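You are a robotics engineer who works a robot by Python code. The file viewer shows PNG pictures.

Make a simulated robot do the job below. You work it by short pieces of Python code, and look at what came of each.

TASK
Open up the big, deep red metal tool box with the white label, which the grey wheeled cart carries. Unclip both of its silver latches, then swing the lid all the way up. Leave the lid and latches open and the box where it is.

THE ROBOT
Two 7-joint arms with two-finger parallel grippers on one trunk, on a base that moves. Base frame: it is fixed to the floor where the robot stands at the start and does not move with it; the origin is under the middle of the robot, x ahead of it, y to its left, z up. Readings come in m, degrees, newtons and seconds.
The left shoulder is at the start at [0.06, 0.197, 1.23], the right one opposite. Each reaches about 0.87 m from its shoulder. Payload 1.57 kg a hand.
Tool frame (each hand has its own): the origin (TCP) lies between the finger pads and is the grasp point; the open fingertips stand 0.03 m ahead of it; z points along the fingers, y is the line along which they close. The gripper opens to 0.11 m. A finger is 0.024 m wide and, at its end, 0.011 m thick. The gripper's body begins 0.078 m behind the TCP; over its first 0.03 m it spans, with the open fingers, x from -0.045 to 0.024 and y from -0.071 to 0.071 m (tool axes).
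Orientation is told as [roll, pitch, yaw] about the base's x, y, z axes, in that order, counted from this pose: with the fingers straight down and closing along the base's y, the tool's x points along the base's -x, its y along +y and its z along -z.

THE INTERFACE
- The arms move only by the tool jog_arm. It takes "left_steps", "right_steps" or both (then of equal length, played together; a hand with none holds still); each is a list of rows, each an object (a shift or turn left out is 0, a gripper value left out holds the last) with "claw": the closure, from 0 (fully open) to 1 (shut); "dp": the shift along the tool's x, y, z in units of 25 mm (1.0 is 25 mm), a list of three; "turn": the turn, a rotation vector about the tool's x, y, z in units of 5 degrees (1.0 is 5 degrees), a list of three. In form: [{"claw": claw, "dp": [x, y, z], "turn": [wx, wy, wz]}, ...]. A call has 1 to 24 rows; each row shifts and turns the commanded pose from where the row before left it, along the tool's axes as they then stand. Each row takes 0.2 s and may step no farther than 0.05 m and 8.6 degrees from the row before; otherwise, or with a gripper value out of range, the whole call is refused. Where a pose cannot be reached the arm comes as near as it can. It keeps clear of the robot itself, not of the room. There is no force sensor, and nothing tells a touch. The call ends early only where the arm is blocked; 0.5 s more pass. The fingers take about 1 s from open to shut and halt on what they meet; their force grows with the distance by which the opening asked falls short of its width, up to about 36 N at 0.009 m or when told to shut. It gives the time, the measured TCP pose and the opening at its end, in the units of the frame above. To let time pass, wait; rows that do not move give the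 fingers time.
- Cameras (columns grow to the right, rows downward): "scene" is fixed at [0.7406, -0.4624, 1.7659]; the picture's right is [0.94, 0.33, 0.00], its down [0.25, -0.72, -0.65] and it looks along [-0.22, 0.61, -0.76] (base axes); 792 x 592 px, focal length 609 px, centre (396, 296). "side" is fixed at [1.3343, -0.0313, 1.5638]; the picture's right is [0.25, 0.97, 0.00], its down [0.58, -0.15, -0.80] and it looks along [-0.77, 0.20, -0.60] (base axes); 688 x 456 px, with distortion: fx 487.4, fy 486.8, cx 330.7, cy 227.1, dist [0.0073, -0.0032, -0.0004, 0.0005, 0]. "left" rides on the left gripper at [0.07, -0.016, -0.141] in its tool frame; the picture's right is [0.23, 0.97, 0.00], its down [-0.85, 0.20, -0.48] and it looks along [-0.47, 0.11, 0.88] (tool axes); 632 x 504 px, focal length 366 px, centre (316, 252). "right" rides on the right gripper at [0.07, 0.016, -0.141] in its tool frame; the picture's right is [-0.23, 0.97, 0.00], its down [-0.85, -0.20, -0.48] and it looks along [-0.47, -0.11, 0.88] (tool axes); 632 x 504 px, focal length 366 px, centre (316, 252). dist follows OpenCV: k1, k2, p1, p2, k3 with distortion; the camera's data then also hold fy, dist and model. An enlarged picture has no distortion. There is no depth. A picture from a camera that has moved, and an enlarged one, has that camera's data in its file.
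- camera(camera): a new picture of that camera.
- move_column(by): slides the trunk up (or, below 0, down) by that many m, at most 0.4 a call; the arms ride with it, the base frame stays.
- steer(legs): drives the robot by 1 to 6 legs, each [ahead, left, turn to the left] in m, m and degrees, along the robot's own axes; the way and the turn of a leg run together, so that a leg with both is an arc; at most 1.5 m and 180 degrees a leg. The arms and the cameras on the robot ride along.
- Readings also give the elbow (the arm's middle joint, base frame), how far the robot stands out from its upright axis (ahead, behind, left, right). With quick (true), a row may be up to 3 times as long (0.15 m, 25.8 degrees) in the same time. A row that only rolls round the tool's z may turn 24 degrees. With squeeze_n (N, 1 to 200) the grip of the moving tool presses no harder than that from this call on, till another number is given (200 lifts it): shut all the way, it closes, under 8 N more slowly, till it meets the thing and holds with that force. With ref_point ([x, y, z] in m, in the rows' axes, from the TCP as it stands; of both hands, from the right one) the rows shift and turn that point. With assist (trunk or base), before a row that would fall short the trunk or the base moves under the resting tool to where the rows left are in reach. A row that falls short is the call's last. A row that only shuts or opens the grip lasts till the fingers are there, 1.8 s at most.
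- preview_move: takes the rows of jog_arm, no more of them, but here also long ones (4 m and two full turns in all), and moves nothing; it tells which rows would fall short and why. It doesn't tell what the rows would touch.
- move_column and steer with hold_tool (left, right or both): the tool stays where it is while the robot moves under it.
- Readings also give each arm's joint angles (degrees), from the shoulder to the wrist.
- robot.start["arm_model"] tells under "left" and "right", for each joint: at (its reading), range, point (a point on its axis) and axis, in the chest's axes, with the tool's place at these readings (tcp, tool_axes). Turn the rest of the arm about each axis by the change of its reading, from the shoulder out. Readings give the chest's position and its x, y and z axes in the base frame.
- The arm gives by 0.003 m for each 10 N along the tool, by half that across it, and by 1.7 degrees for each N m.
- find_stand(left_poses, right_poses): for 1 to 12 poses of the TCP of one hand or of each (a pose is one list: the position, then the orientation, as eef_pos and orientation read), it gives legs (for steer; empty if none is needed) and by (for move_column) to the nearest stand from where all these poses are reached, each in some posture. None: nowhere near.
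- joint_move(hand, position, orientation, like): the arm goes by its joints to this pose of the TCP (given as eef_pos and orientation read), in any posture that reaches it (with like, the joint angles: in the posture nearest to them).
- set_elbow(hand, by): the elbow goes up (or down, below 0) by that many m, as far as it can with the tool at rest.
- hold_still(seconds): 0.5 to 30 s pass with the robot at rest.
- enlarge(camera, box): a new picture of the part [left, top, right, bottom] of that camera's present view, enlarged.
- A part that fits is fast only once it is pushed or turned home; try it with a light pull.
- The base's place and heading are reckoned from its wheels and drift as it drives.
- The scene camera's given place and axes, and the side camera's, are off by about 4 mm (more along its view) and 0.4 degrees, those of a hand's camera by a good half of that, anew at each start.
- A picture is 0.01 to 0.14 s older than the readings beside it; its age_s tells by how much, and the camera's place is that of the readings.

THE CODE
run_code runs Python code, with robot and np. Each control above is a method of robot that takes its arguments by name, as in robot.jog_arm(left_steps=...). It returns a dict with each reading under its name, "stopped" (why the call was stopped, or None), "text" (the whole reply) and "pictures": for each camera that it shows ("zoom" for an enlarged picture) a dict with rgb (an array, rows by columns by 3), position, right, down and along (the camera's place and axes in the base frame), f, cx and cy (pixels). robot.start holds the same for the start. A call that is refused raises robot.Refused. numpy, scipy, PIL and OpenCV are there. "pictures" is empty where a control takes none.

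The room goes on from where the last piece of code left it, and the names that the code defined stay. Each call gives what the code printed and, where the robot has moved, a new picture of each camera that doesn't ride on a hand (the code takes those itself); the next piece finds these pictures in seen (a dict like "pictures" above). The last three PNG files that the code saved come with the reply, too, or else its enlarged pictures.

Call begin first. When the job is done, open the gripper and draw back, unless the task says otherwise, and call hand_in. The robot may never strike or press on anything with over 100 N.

Request:
begin()

```text
The code runs in /workdir/runs/start0.
time: 0.0
left_eef_pos: [0.5298, 0.2878, 1.3058]
left_orientation: [0.0, 0.1, 0.1]
left_width: 0.11
left_joint angles: [11.1, 26.4, 0.4, 59.5, -0.2, 94.1, -10.8]
left_elbow: [0.2269, 0.2276, 1.4916]
right_eef_pos: [0.3423, -0.1672, 1.242]
right_orientation: [0.1, 0.1, 0.1]
right_width: 0.11
right_joint angles: [-5.3, -11.2, 0.5, 118.1, 0.1, 73.1, 5.8]
right_elbow: [0.0357, -0.1975, 1.5402]
trunk travel left (down, up): [-0.725, 0.265]
robot x, y, heading: [-0.001, -0.0008, 0.4]
stands out: [0.575, 0.33, 0.358, 0.286]
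chest position: [0.003, 0.0001, 1.2285]
chest axes: [[1.0, 0.0, -0.0017], [0.0, 1.0, -0.0004], [0.0017, 0.0004, 1.0]]
at 0 s; pictures: scene, side
```

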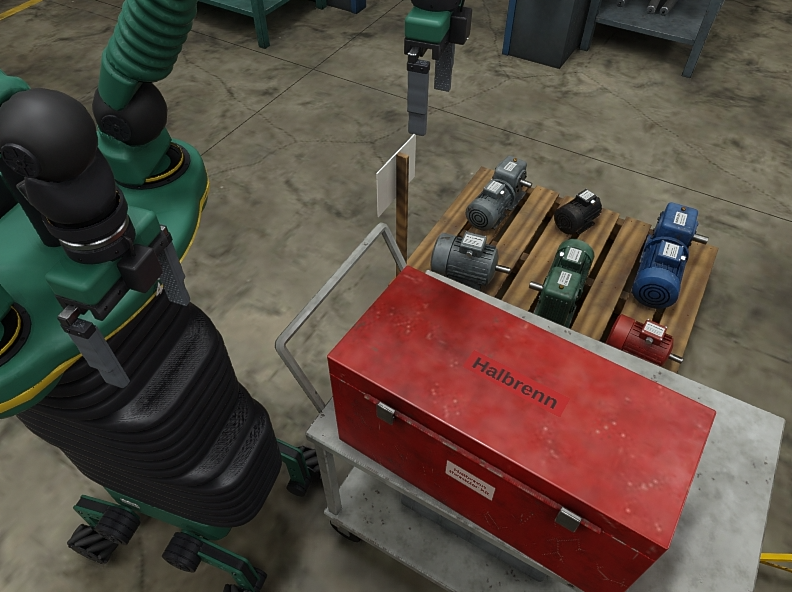

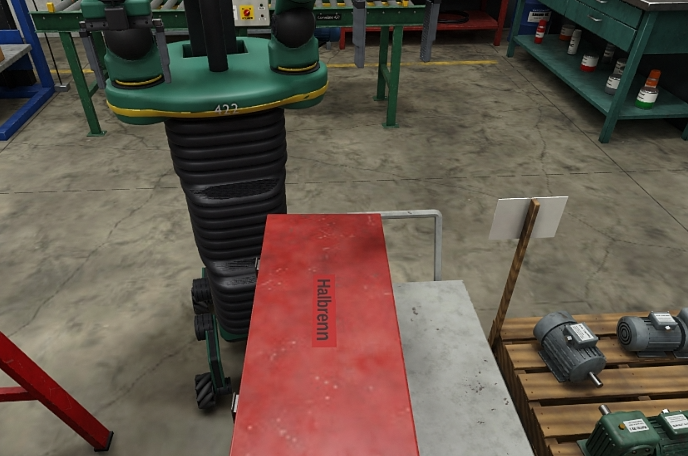

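```python
import numpy as np
from PIL import Image
print({k:v for k,v in robot.start.items() if k not in('pictures','text')})
for n,p in robot.start['pictures'].items():
    print(n,{k:v for k,v in p.items() if k!='rgb'})
a=robot.enlarge(camera='scene',box=[340,370,440,450])
Image.fromarray(a['pictures']['zoom']['rgb']).save('a.png')
print({k:v for k,v in a['pictures']['zoom'].items() if k!='rgb'})
b=robot.enlarge(camera='scene',box=[520,475,620,555])
Image.fromarray(b['pictures']['zoom']['rgb']).save('b.png')
c=robot.enlarge(camera='side',box=[200,230,320,450])
Image.fromarray(c['pictures']['zoom']['rgb']).save('c.png')
```

```text
{'stopped': None, 'time': 0.0, 'left_eef_pos': [0.5298, 0.2878, 1.3058], 'left_orientation': [0.0, 0.1, 0.1], 'left_width': 0.11, 'left_joint angles': [11.1, 26.4, 0.4, 59.5, -0.2, 94.1, -10.8], 'left_elbow': [0.2269, 0.2276, 1.4916], 'right_eef_pos': [0.3423, -0.1672, 1.242], 'right_orientation': [0.1, 0.1, 0.1], 'right_width': 0.11, 'right_joint angles': [-5.3, -11.2, 0.5, 118.1, 0.1, 73.1, 5.8], 'right_elbow': [0.0357, -0.1975, 1.5402], 'trunk travel left (down, up)': [-0.725, 0.265], 'robot x, y, heading': [-0.001, -0.0008, 0.4], 'stands out': [0.575, 0.33, 0.358, 0.286], 'chest position': [0.003, 0.0001, 1.2285], 'chest axes': [[1.0, 0.0, -0.0017], [0.0, 1.0, -0.0004], [0.0017, 0.0004, 1.0]], 'arm_model': {'left': {'at': [11.14, 26.38, 0.44, 59.46, -0.19, 94.12, -10.76], 'range': [[-129.0, 129.0], [-18.0, 155.0], [-147.0, 147.0], [2.0, 147.0], [-164.0, 164.0], [-115.0, 115.0], [-172.0, 172.0]], 'point': [[0.058, 0.1968, -0.0989], [0.0579, 0.1967, 0.0011], [0.0983, 0.2047, 0.0847], [0.2241, 0.2292, 0.2639], [0.3185, 0.2472, 0.3067], [0.5246, 0.2864, 0.3223], [0.5247, 0.2864, 0.2523]], 'axis': [[-0.0017, -0.0004, 1.0], [-0.1931, 0.9812, 0.0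], [-0.4345, -0.0855, -0.8966], [-0.1864, 0.9825, -0.0033], [-0.9797, -0.1862, -0.0743], [-0.1867, 0.9824, -0.0001], [-0.0025, -0.0004, 1.0]], 'slides': [False, False, False, False, False, False, False], 'tcp': [0.5252, 0.2865, 0.0793], 'tool_axes': [[-1.0, 0.0, -0.0025], [0.0, 1.0, 0.0004], [0.0025, 0.0004, -1.0]]}, 'right': {'at': [-5.31, -11.15, 0.52, 118.06, 0.11, 73.05, 5.79], 'range': [[-129.0, 129.0], [-18.0, 155.0], [-147.0, 147.0], [2.0, 147.0], [-164.0, 164.0], [-115.0, 115.0], [-172.0, 172.0]], 'point': [[0.058, -0.1976, -0.099], [0.0579, -0.1977, 0.001], [0.0397, -0.1994, 0.0924], [0.0321, -0.1998, 0.3126], [0.1366, -0.1891, 0.3179], [0.337, -0.1688, 0.2571], [0.3372, -0.1688, 0.1871]], 'axis': [[0.0017, 0.0004, -1.0], [-0.0926, 0.9957, 0.0002], [-0.1943, -0.0183, 0.9808], [-0.1014, 0.9948, -0.0015], [0.9524, 0.0966, -0.2892], [-0.1009, 0.9949, 0.0002], [0.0024, 0.0005, -1.0]], 'slides': [False, False, False, False, False, False, False], 'tcp': [0.3376, -0.1687, 0.0141], 'tool_axes': [[-1.0, 0.0001, -0.0024], [0.0001, 1.0, 0.0005], [0.0024, 0.0005, -1.0]]}}}
scene {'position': array([ 0.7406, -0.4624,  1.7659]), 'right': array([0.9427, 0.3335, 0.    ]), 'down': array([ 0.2531, -0.7153, -0.6514]), 'along': array([-0.2173,  0.6141, -0.7587]), 'f': 608.9, 'cx': 396.0, 'cy': 296.0, 'age_s': 0.072}
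right {'position': array([ 0.2708, -0.1523,  1.3825]), 'right': array([2.279e-01, 9.737e-01, 4.000e-04]), 'down': array([ 0.8551, -0.2003,  0.4783]), 'along': array([ 0.4658, -0.1087, -0.8782]), 'f': 365.6, 'cx': 316.0, 'cy': 252.0, 'age_s': 0.078}
left {'position': array([0.4599, 0.2732, 1.445 ]), 'right': array([-2.287e-01,  9.734e-01, -9.000e-04]), 'down': array([0.8551, 0.2014, 0.4778]), 'along': array([ 0.4653,  0.1084, -0.8785]), 'f': 365.6, 'cx': 316.0, 'cy': 252.0, 'age_s': 0.096}
side {'position': array([ 1.3343, -0.0313,  1.5638]), 'right': array([0.2484, 0.9687, 0.    ]), 'down': array([ 0.5832, -0.1495, -0.7985]), 'along': array([-0.7734,  0.1983, -0.6021]), 'f': 487.4, 'cx': 330.7, 'cy': 227.1, 'fy': 486.8, 'dist': array([ 0.0073, -0.0032, -0.0004,  0.0005,  0.    ]), 'model': 'radial', 'age_s': 0.076}
{'position': array([ 0.7406, -0.4624,  1.7659]), 'right': array([0.9427, 0.3335, 0.    ]), 'down': array([ 0.2531, -0.7153, -0.6514]), 'along': array([-0.2173,  0.6141, -0.7587]), 'f': 4505.6, 'cx': 440.4, 'cy': -547.6, 'age_s': 0.072}
at 0 s; pictures: a.png, b.png, c.png
```

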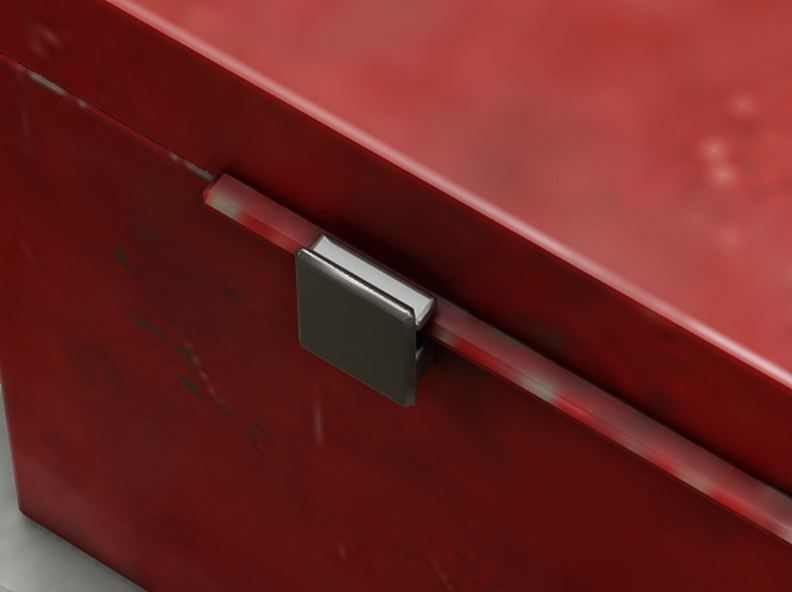

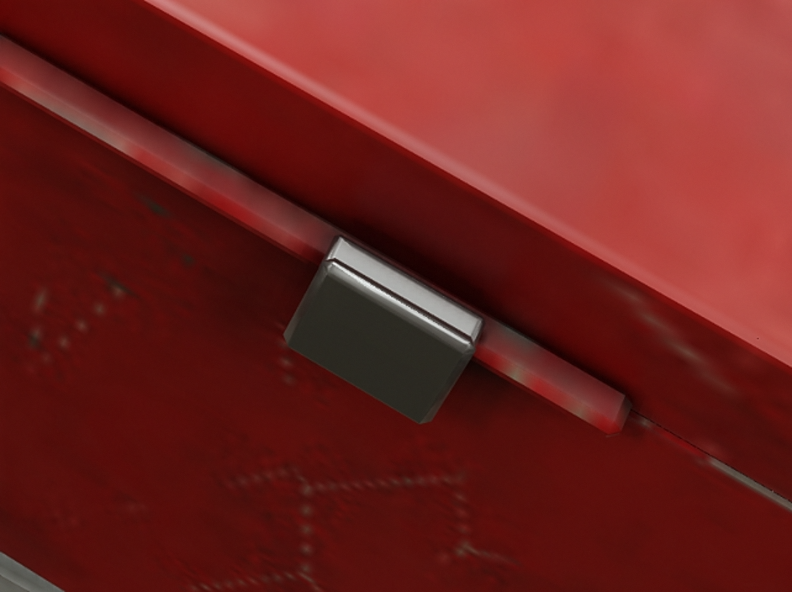

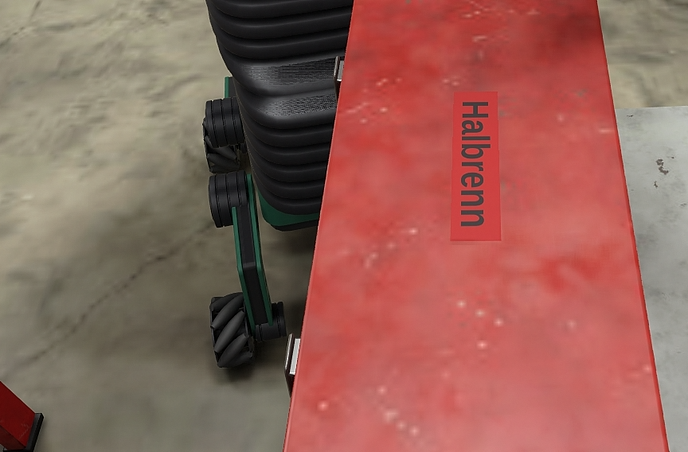

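```python
import cv2
def ray(p,u,v):
    x=(u-p['cx'])/p['f']; y=(v-p['cy'])/p.get('fy',p['f'])
    d=x*np.array(p['right'])+y*np.array(p['down'])+np.array(p['along'])
    return np.array(p['position'],float),d/np.linalg.norm(d)
def tri(*obs):
    A=np.zeros((3,3));b=np.zeros(3);R=[]
    for p,u,v in obs:
        o,d=ray(p,u,v);M=np.eye(3)-np.outer(d,d);A+=M;b+=M@o;R.append((o,M))
    X=np.linalg.solve(A,b)
    return X,[round(float(np.linalg.norm(M@(X-o))),4) for o,M in R]
def onplane(p,u,v,n,c):
    o,d=ray(p,u,v);n=np.array(n,float);return o+d*(c-n@o)/(n@d)
def proj(p,X):
    r=np.array(X)-p['position'];z=r@p['along']
    return np.array([p['cx']+p['f']*(r@p['right'])/z,p['cy']+p.get('fy',p['f'])*(r@p['down'])/z])
np.set_printoptions(precision=4,suppress=True)
S=robot.start['pictures']['scene'];D=robot.start['pictures']['side']
print(tri((S,328,357),(D,267,214)))
print(tri((S,408,266),(D,381,213)))
z=tri((S,328,357),(D,267,214))[0][2]
for uv in [(328,357),(408,266),(716,411),(668,549)]: print(onplane(S,*uv,[0,0,1],z))
print('cart',tri((S,384,224),(D,440,212)))
for n in ['left','right']:
    Image.fromarray(robot.start['pictures'][n]['rgb']).save(n+'.png')
```

```text
(array([0.4388, 0.0507, 0.9303]), [0.0007, 0.0007])
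(array([0.4953, 0.2991, 0.9262]), [0.0027, 0.0027])
[0.4392 0.0499 0.9303]
[0.4977 0.2919 0.9303]
[1.0495 0.1576 0.9303]
[ 0.9914 -0.0842  0.9303]
cart (array([0.3625, 0.5224, 0.7991]), [0.0024, 0.0024])
at 0 s; pictures: left.png, right.png
```

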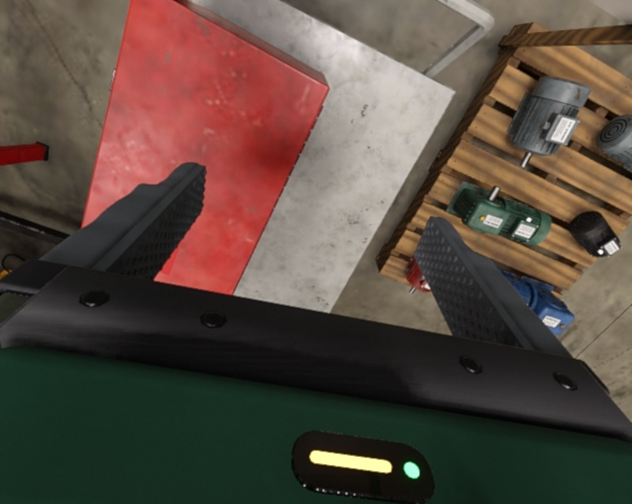

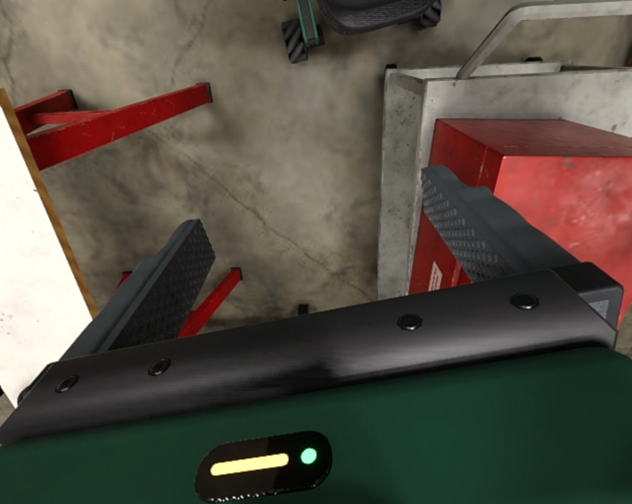

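```python
R0=robot.start['pictures']['right'];L0=robot.start['pictures']['left']
for nm,p,uv in [('leg1',R0,(210,100)),('leg2',R0,(238,272)),('leg3',R0,(68,95)),('leg4',R0,(125,275)),('wheelR',R0,(295,62)),('wheel2',R0,(432,25)),('leg side',D,(105,448)),('wheel side',D,(210,408)),('?',R0,(303,308)),('wheelS',S,(300,495))]:
    print(nm,onplane(p,*uv,[0,0,1],0))
print('cart corner',tri((S,306,432),(R0,428,80)))
print('box bottom',tri((S,339,438),(R0,436,119)))
print('box top',tri((S,328,357),(R0,503,155),(D,267,214)))
print('cart far-left',tri((D,463,280),(L0,455,91)))
zc=tri((D,463,280),(L0,455,91))[0][2]
for uv in [(306,432),(783,418),(339,438)]: print(onplane(S,*uv,[0,0,1],zc))
for uv in [(0,85),(95,315)]:
    for z in (0.7,0.8,0.9): print(z,onplane(R0,*uv,[0,0,1],z))
```

```text
leg1 [ 0.3275 -0.5473  0.    ]
leg2 [ 1.0235 -0.6835  0.    ]
leg3 [ 0.1994 -1.0237  0.    ]
leg4 [ 0.9235 -1.179  -0.    ]
wheelR [ 0.281  -0.2266  0.    ]
wheel2 [0.2792 0.2296 0.    ]
leg side [ 0.3229 -0.5471  0.    ]
wheel side [ 0.2588 -0.2003  0.    ]
? [ 1.2818 -0.4511 -0.    ]
wheelS [0.2259 0.1333 0.    ]
cart corner (array([0.3628, 0.0438, 0.6299]), [0.0026, 0.0026])
box bottom (array([0.4344, 0.051 , 0.637 ]), [0.0023, 0.0023])
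box top (array([0.4347, 0.0513, 0.9257]), [0.0032, 0.0029, 0.0019])
cart far-left (array([0.4622, 0.5688, 0.6288]), [0.0035, 0.0035])
[0.3632 0.047  0.6288]
[1.2937 0.4107 0.6288]
[0.4328 0.0571 0.6288]
0.7 [ 0.195  -0.6866  0.7   ]
0.8 [ 0.2061 -0.6083  0.8   ]
0.9 [ 0.2172 -0.53    0.9   ]
0.7 [ 0.6784 -0.7797  0.7   ]
0.8 [ 0.6187 -0.6878  0.8   ]
0.9 [ 0.559  -0.5959  0.9   ]
at 0 s; pictures: none, as the robot has not moved
```

```python
from scipy.spatial.transform import Rotation as Rot
RD=np.diag([-1.,1,-1])
def rpy2R(o): return Rot.from_euler('xyz',o,degrees=True).as_matrix()@RD
def R2rpy(R): return Rot.from_matrix(R@RD.T).as_euler('xyz',degrees=True)
st={'r':robot.start}
def upd(r):
    if 'right_eef_pos' in r: st['r']=r
    return r
def pose(h):
    r=st['r'];return np.array(r[h+'_eef_pos']),rpy2R(r[h+'_orientation'])
ang=np.radians(-13.65)
U=np.array([np.cos(ang),np.sin(ang),0]);V=np.array([-np.sin(ang),np.cos(ang),0]);Z=np.array([0,0,1.])
O=np.array([0.436,0.051,0])
def B(u,v,z): return O+u*U+v*V+z*Z
def Bd(u,v,z): return u*U+v*V+z*Z
def toB(X): X=np.array(X)-O;return np.array([X@U,X@V,X[2]])
def toBd(X): X=np.array(X);return np.array([X@U,X@V,X[2]])
def nrm(a): a=np.array(a,float);return a/np.linalg.norm(a)
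def Rzy(z,y):
    z=nrm(z);y=np.array(y,float);y=nrm(y-z*(y@z));return np.column_stack([np.cross(y,z),y,z])
def Rzx(z,x):
    z=nrm(z);x=np.array(x,float);x=nrm(x-z*(x@z));return np.column_stack([x,np.cross(z,x),z])
def rows_for(p0,R0,wps,step=0.03,astep=6,claw=None):
    rows=[];p,R=np.array(p0),R0
    for pt,Rt in wps:
        rv=Rot.from_matrix(R.T@Rt).as_rotvec()
        n=max(1,int(np.ceil(max(np.linalg.norm(pt-p)/step,np.degrees(np.linalg.norm(rv))/astep)-1e-9)))
        d=(pt-p)/n
        for i in range(n):
            row={'dp':(R.T@d/0.025).tolist(),'turn':(np.degrees(rv/n)/5).tolist()}
            if claw is not None: row['claw']=claw
            rows.append(row);R=R@Rot.from_rotvec(rv/n).as_matrix()
        p=np.array(pt);R=Rt
    return rows
def show(h='right'):
    r=st['r'];p,R=pose(h)
    print('t',r['time'],'stop',r['stopped'],h,'B',toB(p),'z',toBd(R[:,2]),'y',toBd(R[:,1]),'w',r[h+'_width'],'J',r[h+'_joint angles'],'elbB',toB(r[h+'_elbow']))
def go(h,wps,step=0.03,astep=6,claw=None,**kw):
    rows=rows_for(*pose(h),wps,step,astep,claw)
    for i in range(0,len(rows),24):
        r=upd(robot.jog_arm(**{h+'_steps':rows[i:i+24]},**kw))
        if r['stopped']: print('STOPPED',r['text']);break
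    show(h);return r
def prev(h,wps,step=1,astep=180):
    r=robot.preview_move(**{h+'_steps':rows_for(*pose(h),wps,step,astep)});print(r['text']);return r
def cam(n,f=None):
    p=robot.camera(camera=n)['pictures'][n]
    if f: Image.fromarray(p['rgb']).save(f)
    return p
def zoom(n,box,f=None):
    p=robot.enlarge(camera=n,box=[int(round(x)) for x in box])['pictures']['zoom']
    if f: Image.fromarray(p['rgb']).save(f)
    return p
print(toB(onplane(S,278,345,Z,0.8)))
for uv in [(377,404),(392,412),(392,424),(561,510),(581,521),(574,532)]: print(toB(onplane(S,*uv,V,V@O-0.02)))
for uv in [(328,357),(331,372),(339,438)]: print(toB(onplane(S,*uv,V,V@O)))
Rv=Rzx(Bd(0.75,0.25,-0.6),Bd(-0.3,0,-1))
pv=B(0.03,-0.13,0.88)
print(pv,R2rpy(Rv))
prev('right',[(pv,Rv)])
```

```text
[-0.1604  0.0355  0.8   ]
[ 0.115 -0.02   0.91 ]
[ 0.1439 -0.02    0.9121]
[ 0.1436 -0.02    0.8731]
[ 0.4315 -0.02    0.9111]
[ 0.4612 -0.02    0.9127]
[ 0.461  -0.02    0.8692]
[0.0031 0.     0.9297]
[ 0.0049 -0.      0.8864]
[0.0005 0.     0.6425]
[ 0.4345 -0.0824  0.88  ] [  7.3187 -52.4454  -4.4174]
right hand would fall short: row 1 (row 1: joint 4 at its end (1 is at the shoulder); short by 0.213 m and 29.0 degrees; another posture of the arm reaches the last pose; with assist the robot looks for a place from which the rows are in reach)
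at 0 s; pictures: scene, side
```

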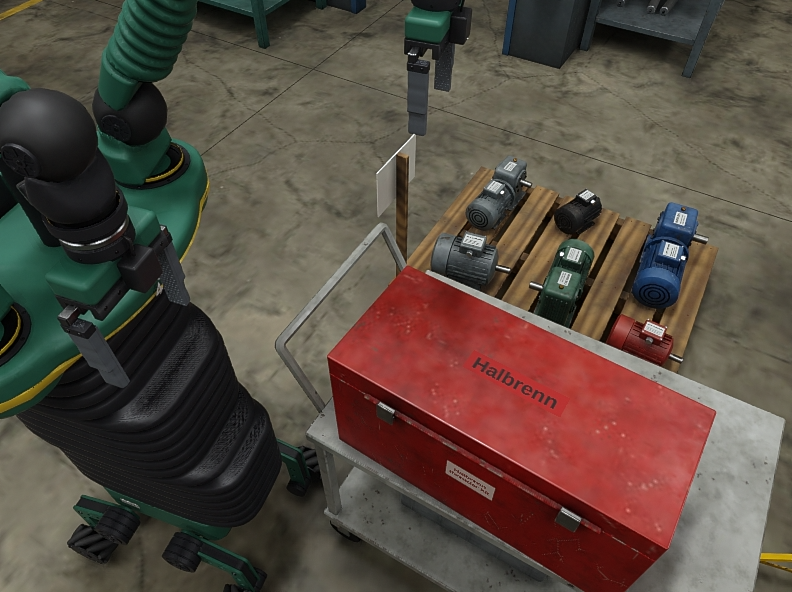

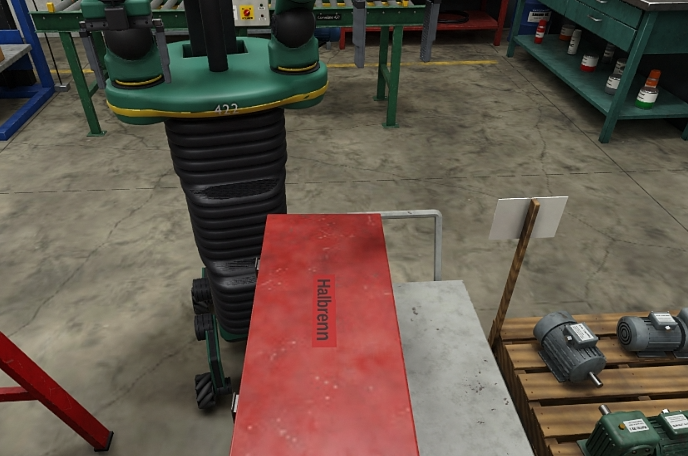

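```python
from scipy.optimize import least_squares
AM=robot.start['arm_model']
def fk(h,q,chest=None):
    m=AM[h];R=np.eye(3);t=np.zeros(3);pts=[]
    for i in range(7):
        a=nrm(m['axis'][i]);p=np.array(m['point'][i])
        pts.append(R@p+t)
        Ri=Rot.from_rotvec(a*np.radians(q[i]-m['at'][i])).as_matrix()
        t=t+R@(p-Ri@p);R=R@Ri
    P=R@np.array(m['tcp'])+t;T=R@np.array(m['tool_axes']).T
    cp,cR=chest if chest is not None else cur_chest()
    return cR@P+cp,cR@T,[cR@x+cp for x in pts]
def cur_chest():
    r=st['r'];return np.array(r['chest position']),np.array(r['chest axes']).T
def mk_chest(u,v,hd,z):
    return B(u,v,z),Rot.from_euler('z',hd-13.65,degrees=True).as_matrix()
def ik(h,p,R,q0,chest=None,w=1e-4,marg=3):
    lo,hi=np.array(AM[h]['range']).T
    q0=np.clip(np.array(q0,float),lo+marg+.1,hi-marg-.1)
    def f(q):
        P,T,_=fk(h,q,chest)
        return np.r_[P-p,0.2*Rot.from_matrix(T@R.T).as_rotvec(),w*np.radians(q-q0)*10]
    s=least_squares(f,q0,bounds=(lo+marg,hi-marg),x_scale=30,max_nfev=60)
    e=f(s.x);return s.x,np.linalg.norm(e[:3]),np.degrees(np.linalg.norm(e[3:6])/0.2)
print(fk('right',robot.start['right_joint angles'])[0])
from PIL import ImageDraw
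im=Image.new('RGB',(900,900),'white');d=ImageDraw.Draw(im)
def px(X): return (400+X[0]*400,400-X[1]*400)
def poly(P,c): d.line([px(x) for x in P]+[px(P[0])],fill=c,width=2)
poly([B(0,0,0),B(.568,0,0),B(.568,.249,0),B(0,.249,0)],'red')
poly([B(-.07,-.025,0),B(.75,-.025,0),B(.75,.52,0),B(-.07,.52,0)],'gray')
poly([B(-.17,.03,0),B(-.17,.45,0)],'gray')
poly([np.array(x) for x in [(0.3275,-0.547),(1.0235,-0.6835),(.9235,-1.179),(.2,-1.02)]],'brown')
for (x,y,h),c in [((0,0,0),'green'),((0.0,-.12,15),'orange'),((0.086,-.204,31.35),'blue')]:
    M=Rot.from_euler('z',h,degrees=True).as_matrix()[:2,:2]
    poly([np.array([x,y])+M@np.array(k) for k in [(.33,.286),(.33,-.286),(-.33,-.286),(-.33,.286)]],c)
im.save('map.png')
zoom('scene',[230,380,430,592],'a.png')
```

```text
[ 0.3402 -0.1688  1.2421]
at 0 s; pictures: map.png, a.png
```

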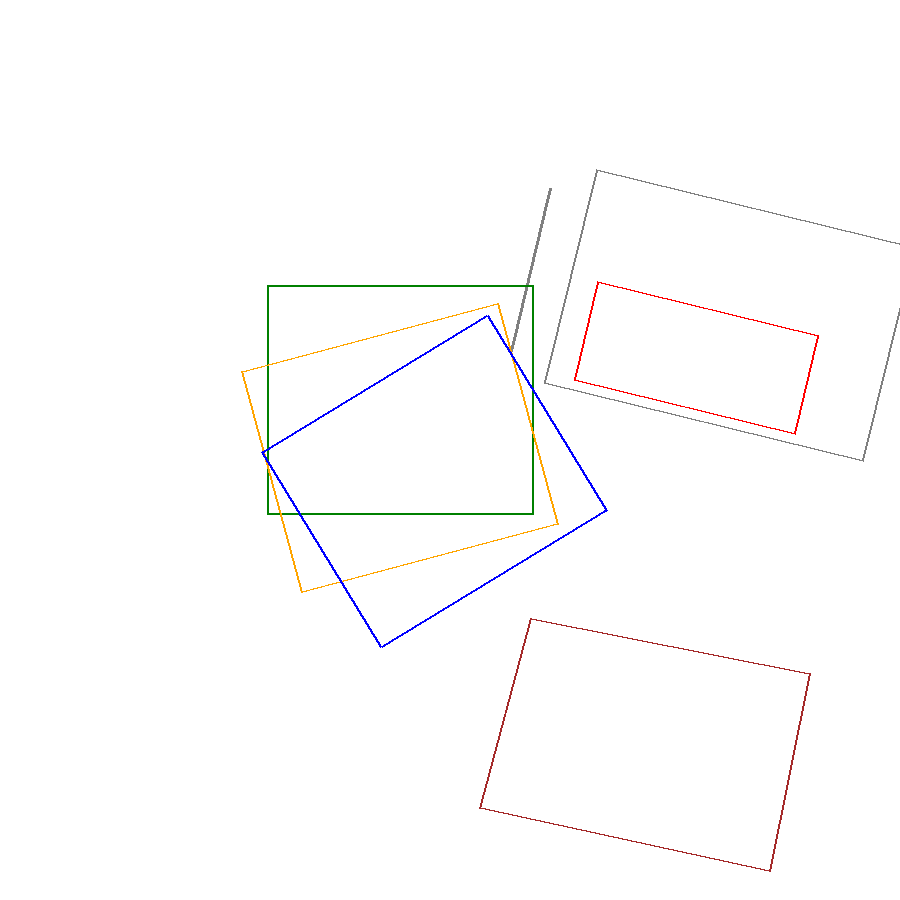

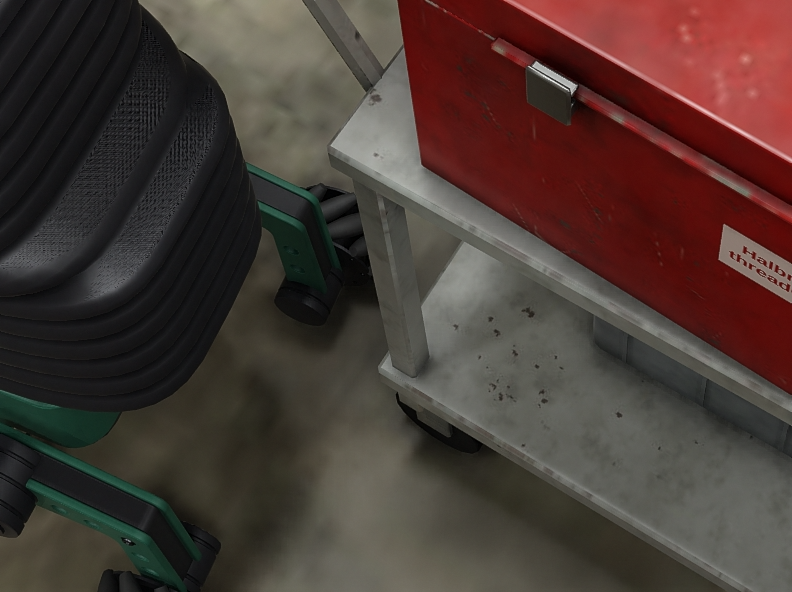

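```python
r=upd(robot.steer(legs=[[0,-0.13,0],[0,0,31],[0.02,-0.12,0]]));print(r['text'])
cam('right','right.png');cam('left','left.png')
```

```text
time: 4.3
left_eef_pos: [0.4011, 0.2642, 1.3121]
left_orientation: [1.3, 0.1, 31.1]
left_width: 0.11
left_joint angles: [10.9, 26.4, 0.5, 59.4, -0.3, 94.2, -10.7]
left_elbow: [0.1577, 0.0837, 1.4926]
right_eef_pos: [0.4761, -0.2202, 1.2366]
right_orientation: [1.3, 0.1, 31.2]
right_width: 0.11
right_joint angles: [-5.2, -11.2, 0.4, 118.1, 0.1, 73.1, 5.8]
right_elbow: [0.2124, -0.3828, 1.5384]
trunk travel left (down, up): [-0.725, 0.265]
robot x, y, heading: [0.084, -0.2327, 31.3]
stands out: [0.575, 0.324, 0.328, 0.3]
chest position: [0.0977, -0.2528, 1.229]
chest axes: [[0.8544, 0.5196, -0.0015], [-0.5194, 0.8542, 0.0228], [0.0131, -0.0188, 0.9997]]
at 4 s; pictures: scene, side, right.png, left.png
```

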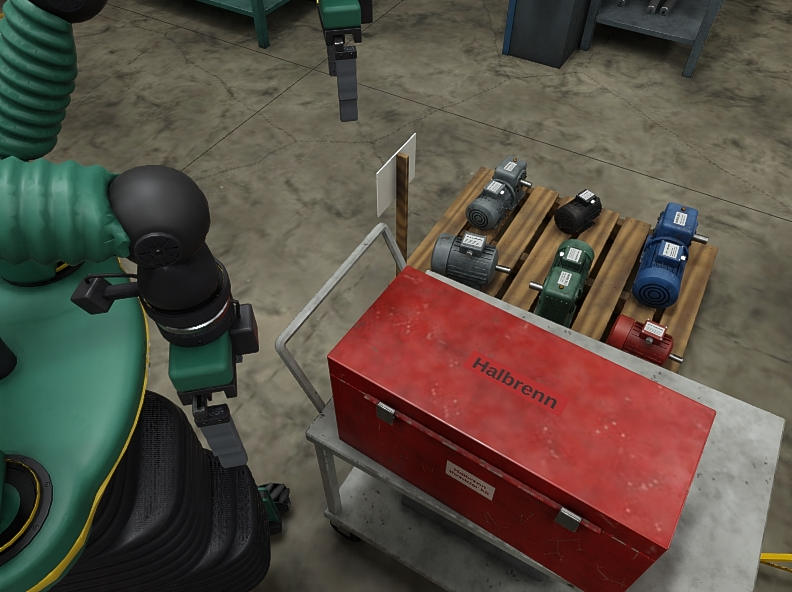

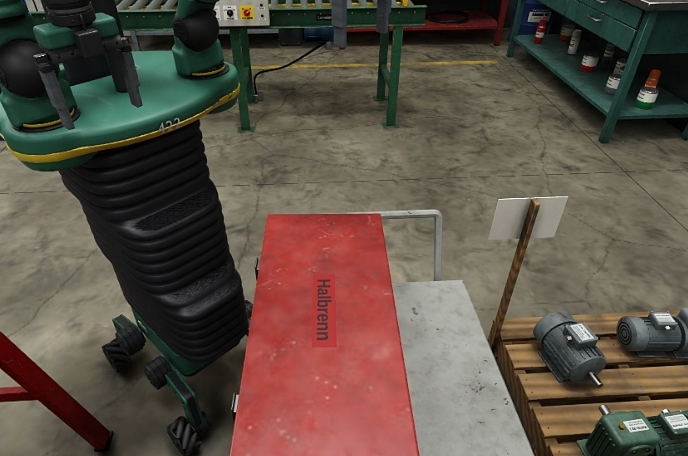

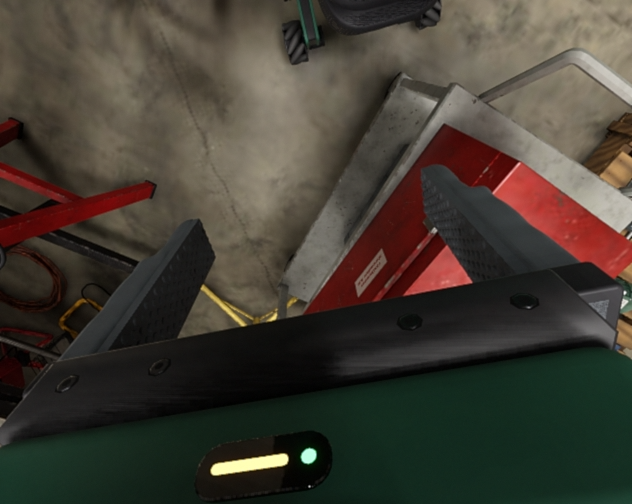

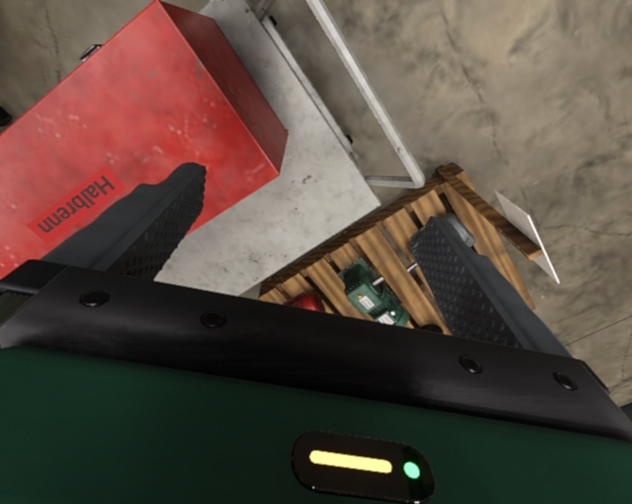

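```python
r=upd(robot.hold_still(seconds=2));print(r['text'])
cp,cR=cur_chest()
q0=st['r']['right_joint angles']
for dz in (0,-0.1,-0.2,-0.25):
  ch=(cp+[0,0,dz],cR)
  print('dz',dz)
  for nm,p,R in [('view',B(0.2,-0.10,0.90),Rzx(Bd(.8,.15,-.55),Bd(0,0,-1))),
     ('near45',B(0.13,-0.035,0.91),Rzy(Bd(0,.7,-.7),-U)),('far45',B(0.446,-0.035,0.91),Rzy(Bd(0,.7,-.7),-U)),
     ('near0',B(0.13,-0.045,0.89),Rzy(Bd(0,1,0),-U)),('far0',B(0.446,-0.045,0.89),Rzy(Bd(0,1,0),-U)),
     ('near90',B(0.13,-0.02,0.93),Rzy(Bd(0,0,-1),-U)),('far90',B(0.446,-0.02,0.93),Rzy(Bd(0,0,-1),-U))]:
    q,e,a=ik('right',p,R,q0,ch);print(nm,q.round(0),round(e,3),round(a,1))
```

```text
time: 6.3
left_eef_pos: [0.3816, 0.2974, 1.3045]
left_orientation: [-0.3, 0.0, 31.5]
left_width: 0.11
left_joint angles: [11.2, 26.5, 0.4, 59.3, -0.1, 94.2, -10.7]
left_elbow: [0.1545, 0.0831, 1.4929]
right_eef_pos: [0.4578, -0.1899, 1.2416]
right_orientation: [-0.5, 0.1, 31.4]
right_width: 0.11
right_joint angles: [-5.4, -11.1, 0.7, 118.0, 0.0, 73.1, 6.0]
right_elbow: [0.2131, -0.3814, 1.5435]
trunk travel left (down, up): [-0.725, 0.265]
robot x, y, heading: [0.0853, -0.2281, 31.2]
stands out: [0.575, 0.325, 0.365, 0.3]
chest position: [0.081, -0.2225, 1.2287]
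chest axes: [[0.8543, 0.5197, -0.0019], [-0.5197, 0.8543, -0.0054], [-0.0012, 0.0056, 1.0]]
dz 0
view [-52.  67. -25. 118.  65. -35.  15.] 0.0 0.0
near45 [ 17.  56.  19. 121. -41. -31. -13.] 0.0 0.0
far45 [ 30.  90.  32.  33.  17.  48. -88.] 0.0 0.0
near0 [ 33.  93.  19. 103. -74. -76. -20.] 0.0 0.0
far0 [ 28. 114.   1.  13. -80. -71.  51.] 0.017 5.5
near90 [-10.  52.  10.  90. -12.  39. -20.] 0.0 0.0
far90 [  7.  89.   1.  13.  -1.  68. -52.] 0.03 10.1
dz -0.1
view [-47.  45. -22. 127.  70. -38.  -4.] 0.0 0.0
near45 [ 29.  40.  34. 128. -47. -18.  -3.] 0.0 0.0
far45 [ 33.  75.  32.  46.  16.  48. -83.] 0.0 0.0
near0 [ 38.  76.  24. 120. -70. -72. -21.] 0.0 0.0
far0 [ 24.  99. -17.  30. -62. -82.  53.] 0.0 0.0
near90 [ -9.  40.  10.  90.  -8.  50. -22.] 0.0 0.0
far90 [  7.  80.   0.  13.   0.  77. -52.] 0.029 10.0
dz -0.2
view [ -15.   25.   14.  130. -101.   52.  148.] 0.0 0.0
near45 [  -5.   18.   -4.  128.   93.   30. -126.] 0.0 0.0
far45 [ 32.  65.  28.  46.  20.  55. -77.] 0.0 0.0
near0 [ 35.  55.  24. 133. -63. -75. -13.] 0.0 0.0
far0 [  49.   87.   50.   53.   51.   56. -126.] 0.0 0.0
near90 [-10.  32.  10.  85.  -6.  64. -24.] 0.0 0.0
far90 [  7.  71.   0.  13.  -0.  84. -52.] 0.034 11.9
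dz -0.25
view [-19.  16.   9. 129. -91.  49. 136.] 0.0 0.0
near45 [   5.   11.    7.  125.   75.   29. -107.] 0.0 0.0
far45 [ 30.  62.  26.  41.  21.  61. -73.] 0.0 0.0
near0 [ -10.   42.  -20.  137.  131.   98. -169.] 0.0 0.0
far0 [  48.   77.   42.   58.   63.   58. -126.] 0.0 0.0
near90 [-10.  29.  10.  79.  -5.  72. -25.] 0.0 0.0
far90 [  6.  67.  -5.  13.   5.  86. -52.] 0.039 13.6
at 6 s; pictures: scene, side
```

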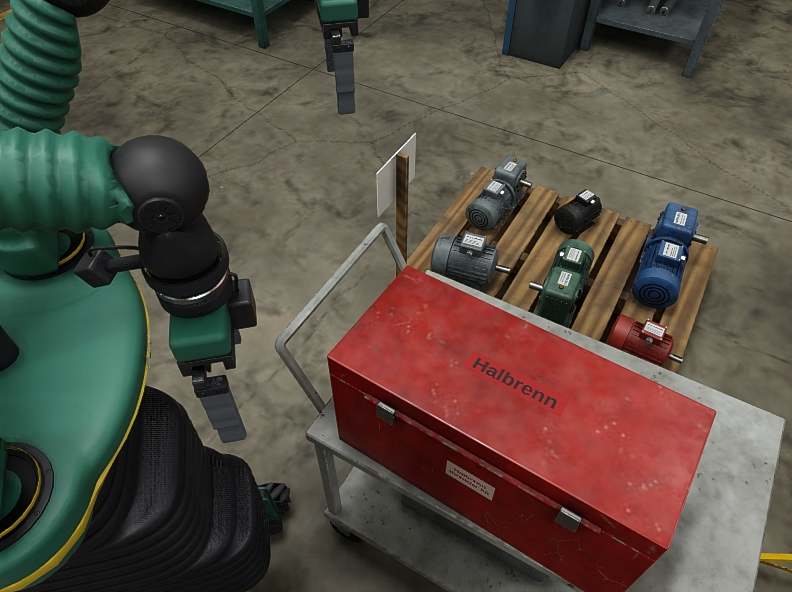

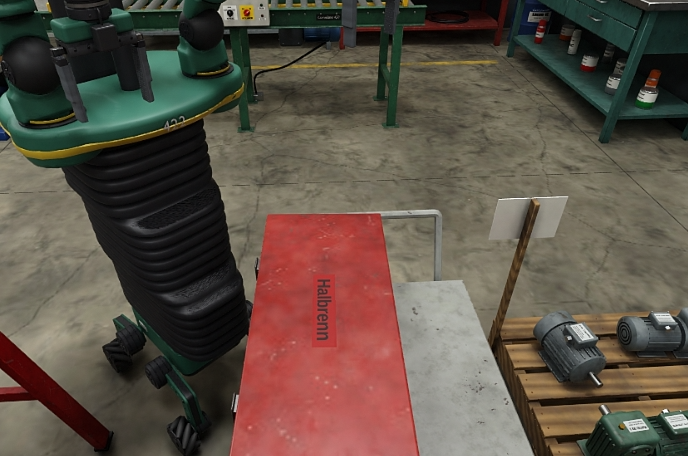

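```python
r=upd(robot.hold_still(seconds=2))
r=upd(robot.move_column(by=-0.12));print(r['text'])
Rv=Rzx(Bd(.78,.3,-.55),Bd(0,0,-1))
p1=B(0.33,-0.16,1.06);p2=B(0.36,-0.11,0.87)
prev('right',[(p1,Rv),(p2,Rv)],0.05,10)
q=st['r']['right_joint angles']
for p in (p1,p2):
    q,e,a=ik('right',p,Rv,q);print(q.round(),e,a,[toB(x) for x in fk('right',q)[2][3:6]])
```

```text
time: 10.3
left_eef_pos: [0.3866, 0.2875, 1.1854]
left_orientation: [0.0, 0.1, 31.3]
left_width: 0.11
left_joint angles: [10.8, 26.4, 0.5, 59.3, -0.2, 94.4, -10.5]
left_elbow: [0.1568, 0.0841, 1.3703]
right_eef_pos: [0.4613, -0.1981, 1.1227]
right_orientation: [0.0, 0.1, 31.3]
right_width: 0.11
right_joint angles: [-5.3, -11.2, 0.2, 118.0, 0.0, 73.3, 5.6]
right_elbow: [0.2163, -0.3819, 1.4232]
trunk travel left (down, up): [-0.605, 0.385]
robot x, y, heading: [0.0826, -0.2319, 31.4]
stands out: [0.575, 0.324, 0.356, 0.299]
chest position: [0.0834, -0.2283, 1.1085]
chest axes: [[0.8544, 0.5196, -0.0015], [-0.5196, 0.8544, -0.0003], [0.0011, 0.0011, 1.0]]
every row is in reach
[-25.  13. -29. 128.  46. -19. -28.] 1.444424631835761e-05 0.010149223372969649 [array([-0.0452, -0.3659,  1.4053]), array([ 0.0269, -0.3099,  1.353 ]), array([ 0.1406, -0.2329,  1.1936])]
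[-10.  49. -11. 115.  28. -38.  -1.] 4.457975746383933e-06 0.002856868012936767 [array([ 0.0568, -0.2461,  1.2865]), array([ 0.1079, -0.2081,  1.2029]), array([ 0.1705, -0.1828,  1.0036])]
at 10 s; pictures: scene, side
```

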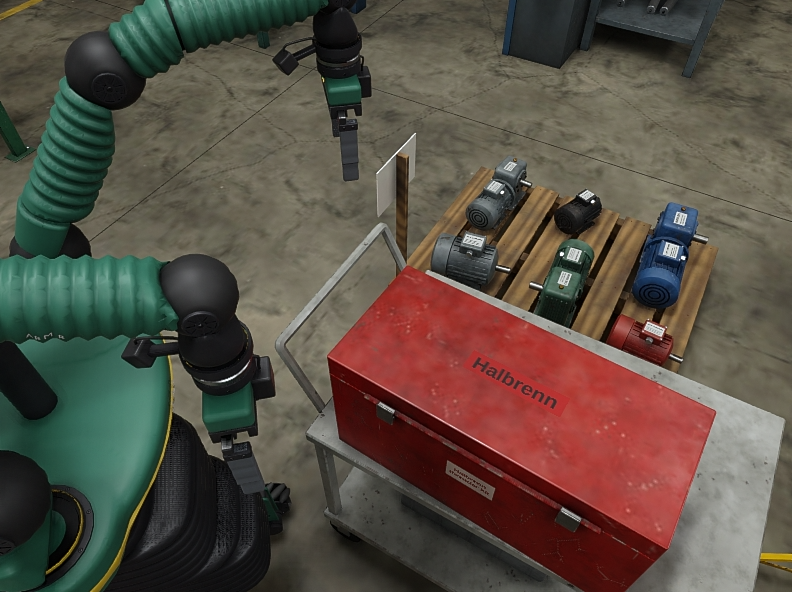

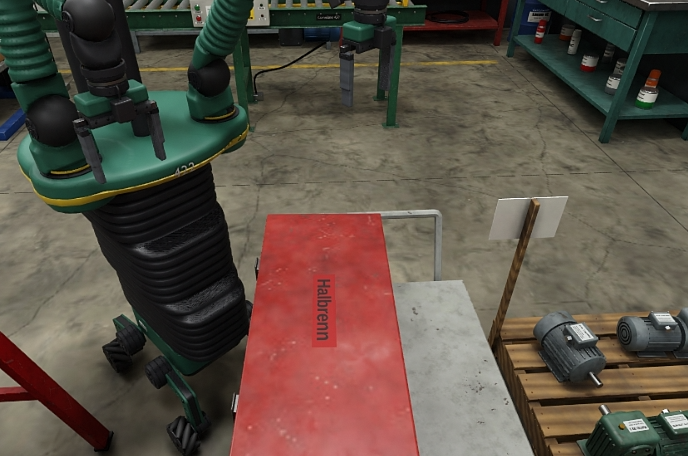

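```python
go('right',[(p1,Rv),(p2,Rv)],claw=1.0)
r=upd(robot.hold_still(seconds=1))
C1=cam('right','right.png')
c=proj(C1,B(0.446,-0.015,0.885));print(c,toB(C1['position']))
Z1=zoom('right',[c[0]-62,c[1]-50,c[0]+62,c[1]+50],'a.png')
```

```text
t 15.1 stop None right B [ 0.3623 -0.1114  0.8694] z [ 0.7801  0.2974 -0.5505] y [-0.3586  0.9335 -0.0038] w 0.0 J [14.4, 49.7, 16.9, 115.1, -146.3, 47.9, 155.9] elbB [ 0.124  -0.3119  1.2837]
[418.4442 264.787 ] [ 0.2094 -0.1502  0.8867]
at 16 s; pictures: scene, side, right.png, a.png
```

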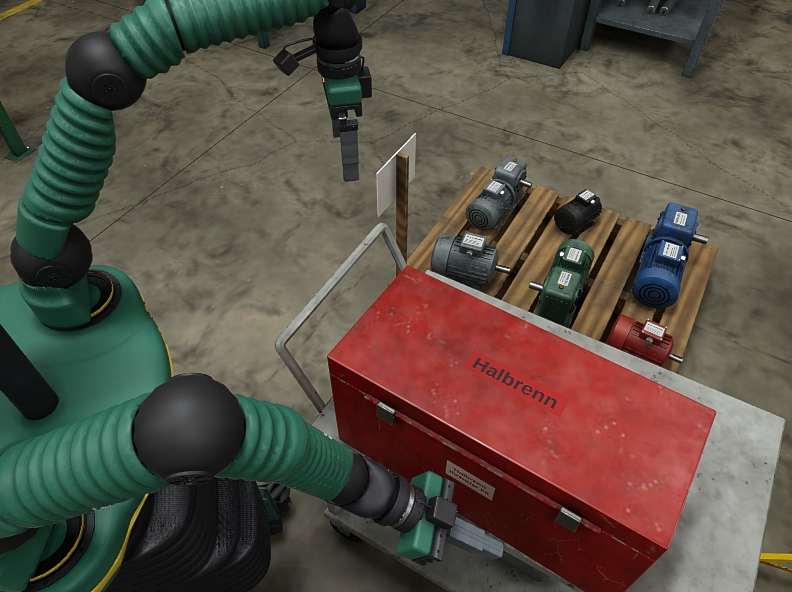

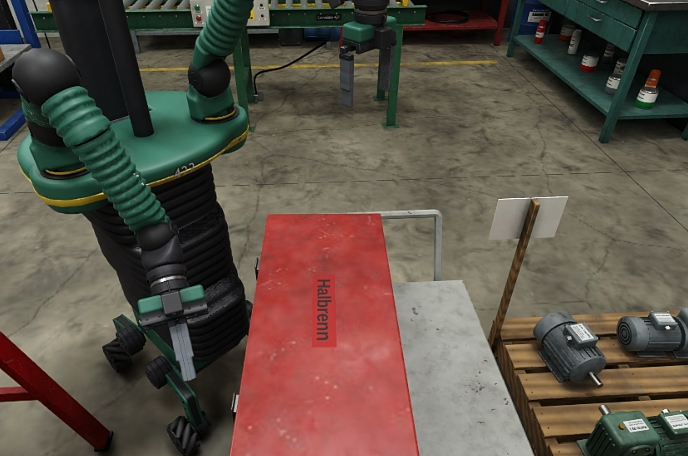

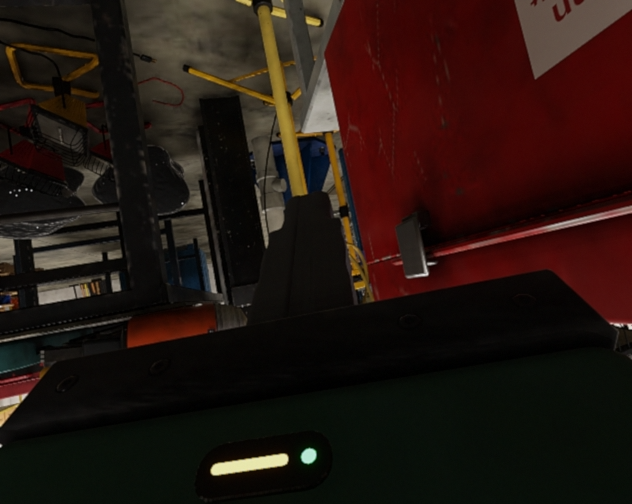

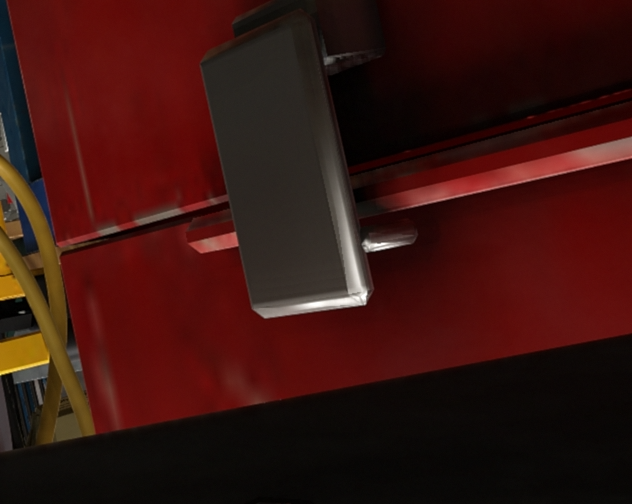

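```python
def upright(p,target,f=3000,size=(800,700),gain=1.0):
    o=np.array(p['position']);a=nrm(np.array(target)-o);r=nrm(np.cross(a,Z));dn=np.cross(a,r)
    K=np.array([[p['f'],0,p['cx']],[0,p['f'],p['cy']],[0,0,1]]);K2=np.array([[f,0,size[0]/2],[0,f,size[1]/2],[0,0,1]])
    H=K2@np.array([r,dn,a])@np.array([p['right'],p['down'],p['along']]).T@np.linalg.inv(K)
    im=cv2.warpPerspective(p['rgb'],H,size,flags=cv2.INTER_CUBIC)
    im=(255*(im/255.)**(1/gain)).astype(np.uint8)
    return dict(rgb=im,position=o,right=r,down=dn,along=a,f=f,cx=size[0]/2,cy=size[1]/2)
def look(n,T,half=55,f=None,fn=None,gain=1.5,scale=0.1):
    p=cam(n);c=proj(p,T);H,W=p['rgb'].shape[:2]
    hx=half*W/H
    c=[np.clip(c[0],hx,W-hx),np.clip(c[1],half,H-half)]
    z=zoom(n,[c[0]-hx,c[1]-half,c[0]+hx,c[1]+half])
    u=upright(z,T,f=f or 700*np.linalg.norm(T-p['position'])/scale,gain=gain)
    if fn: Image.fromarray(u['rgb']).save(fn)
    return u
T=B(0.446,-0.012,0.882)
U1=upright(Z1,T,f=1900,gain=1.6);Image.fromarray(U1['rgb']).save('a.png')
Rv2=Rzx(Bd(.84,0.0,-.54),Bd(0,0,-1))
go('right',[(B(0.42,-0.105,0.865),Rv2)])
r=upd(robot.hold_still(seconds=1))
U2=look('right',T,half=75,fn='b.png',gain=1.8)
cam('right','right.png')
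```

```text
t 17.5 stop None right B [ 0.4185 -0.104   0.8662] z [ 0.8406  0.0039 -0.5417] y [-0.0009  1.      0.0057] w 0.0 J [7.7, 57.8, 14.9, 93.6, -114.6, 50.2, 141.6] elbB [ 0.122  -0.2748  1.2445]
at 19 s; pictures: scene, side, a.png, b.png, right.png
```

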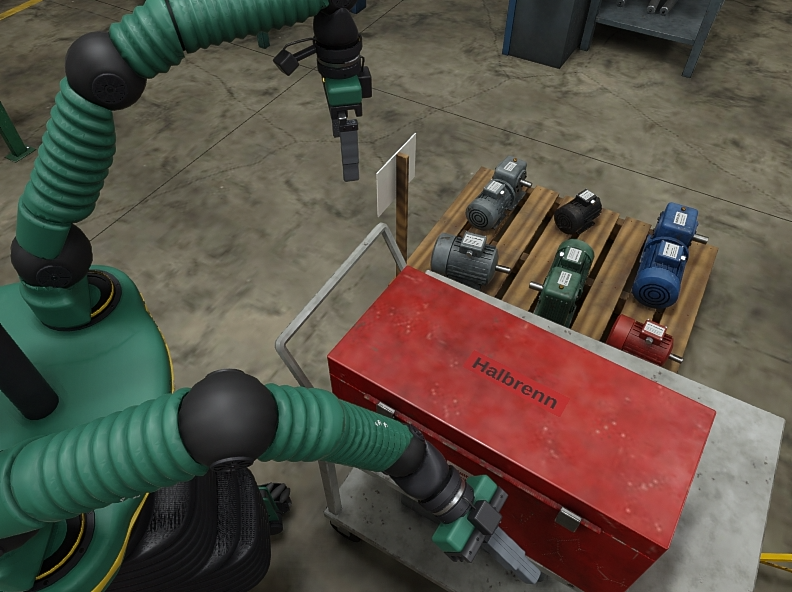

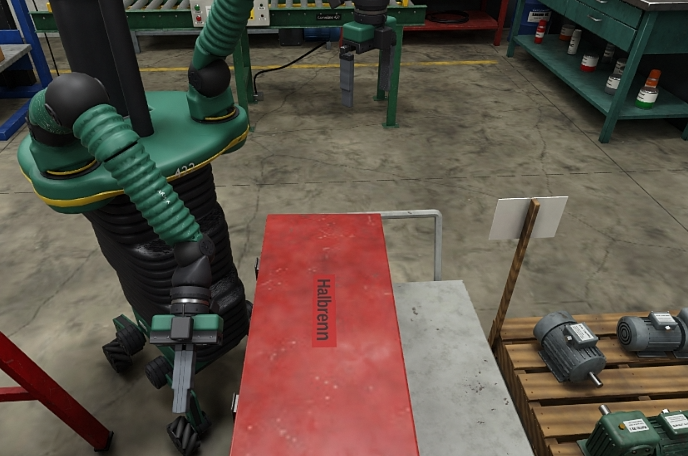

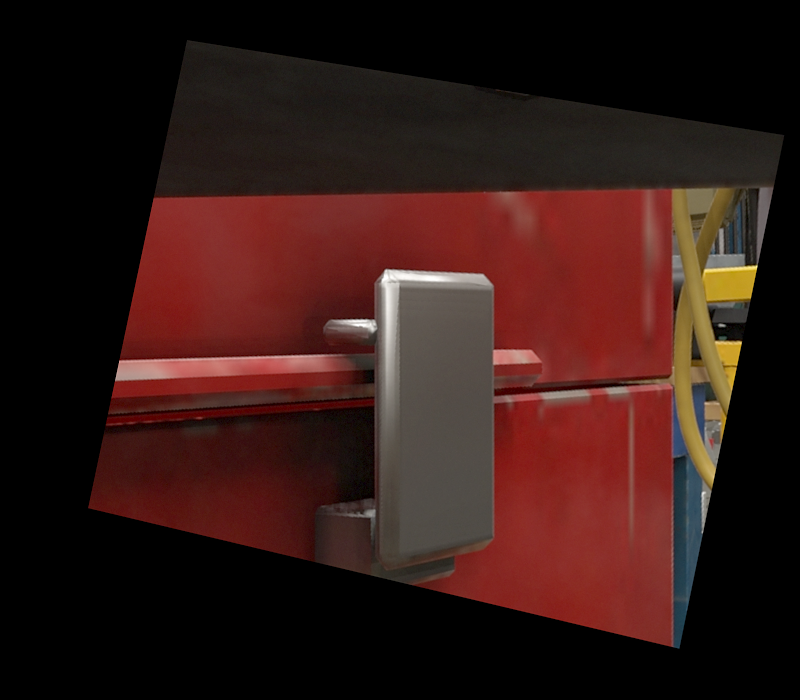

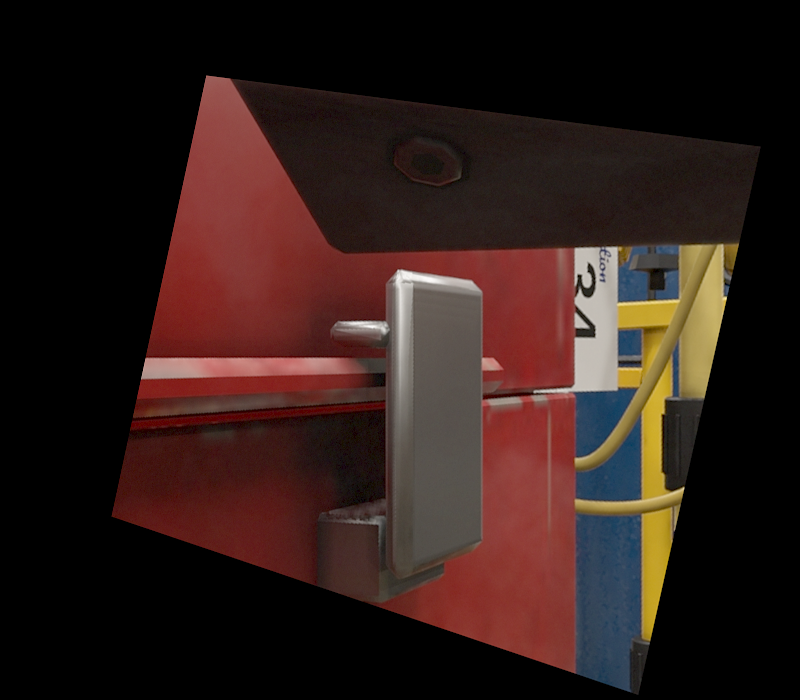

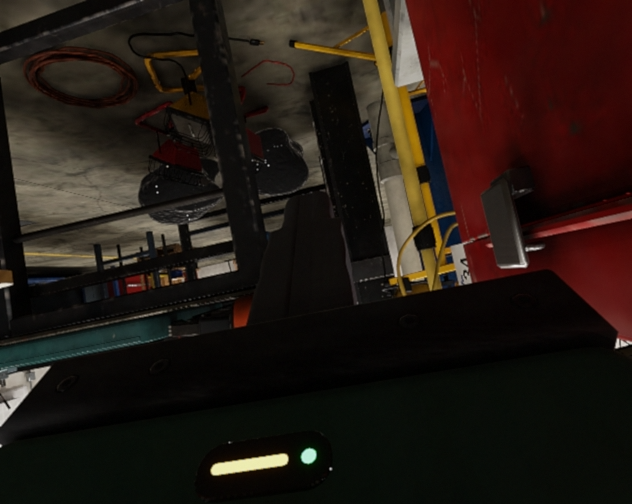

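```python
def Rp(deg): # pointing toward +v, deg below horizontal
    a=np.radians(deg);return Rzy(Bd(0,np.cos(a),-np.sin(a)),-U)
wp=[(B(0.43,-0.13,0.92),Rv2),(B(0.446,-0.085,0.935),Rp(45))]
prev('right',wp,0.03,6)
go('right',wp,claw=0.42)
r=upd(robot.hold_still(seconds=1))
U3=look('right',T,half=70,fn='b.png',gain=1.5)
cam('right','right.png')
```

```text
every row is in reach
t 23.5 stop None right B [ 0.4465 -0.0841  0.9356] z [ 0.0038  0.7083 -0.7059] y [-1.      0.0066  0.0012] w 0.0631 J [36.3, 62.2, 23.6, 60.0, -150.3, -48.4, 89.9] elbB [ 0.1891 -0.3983  1.2297]
at 24 s; pictures: scene, side, b.png, right.png
```

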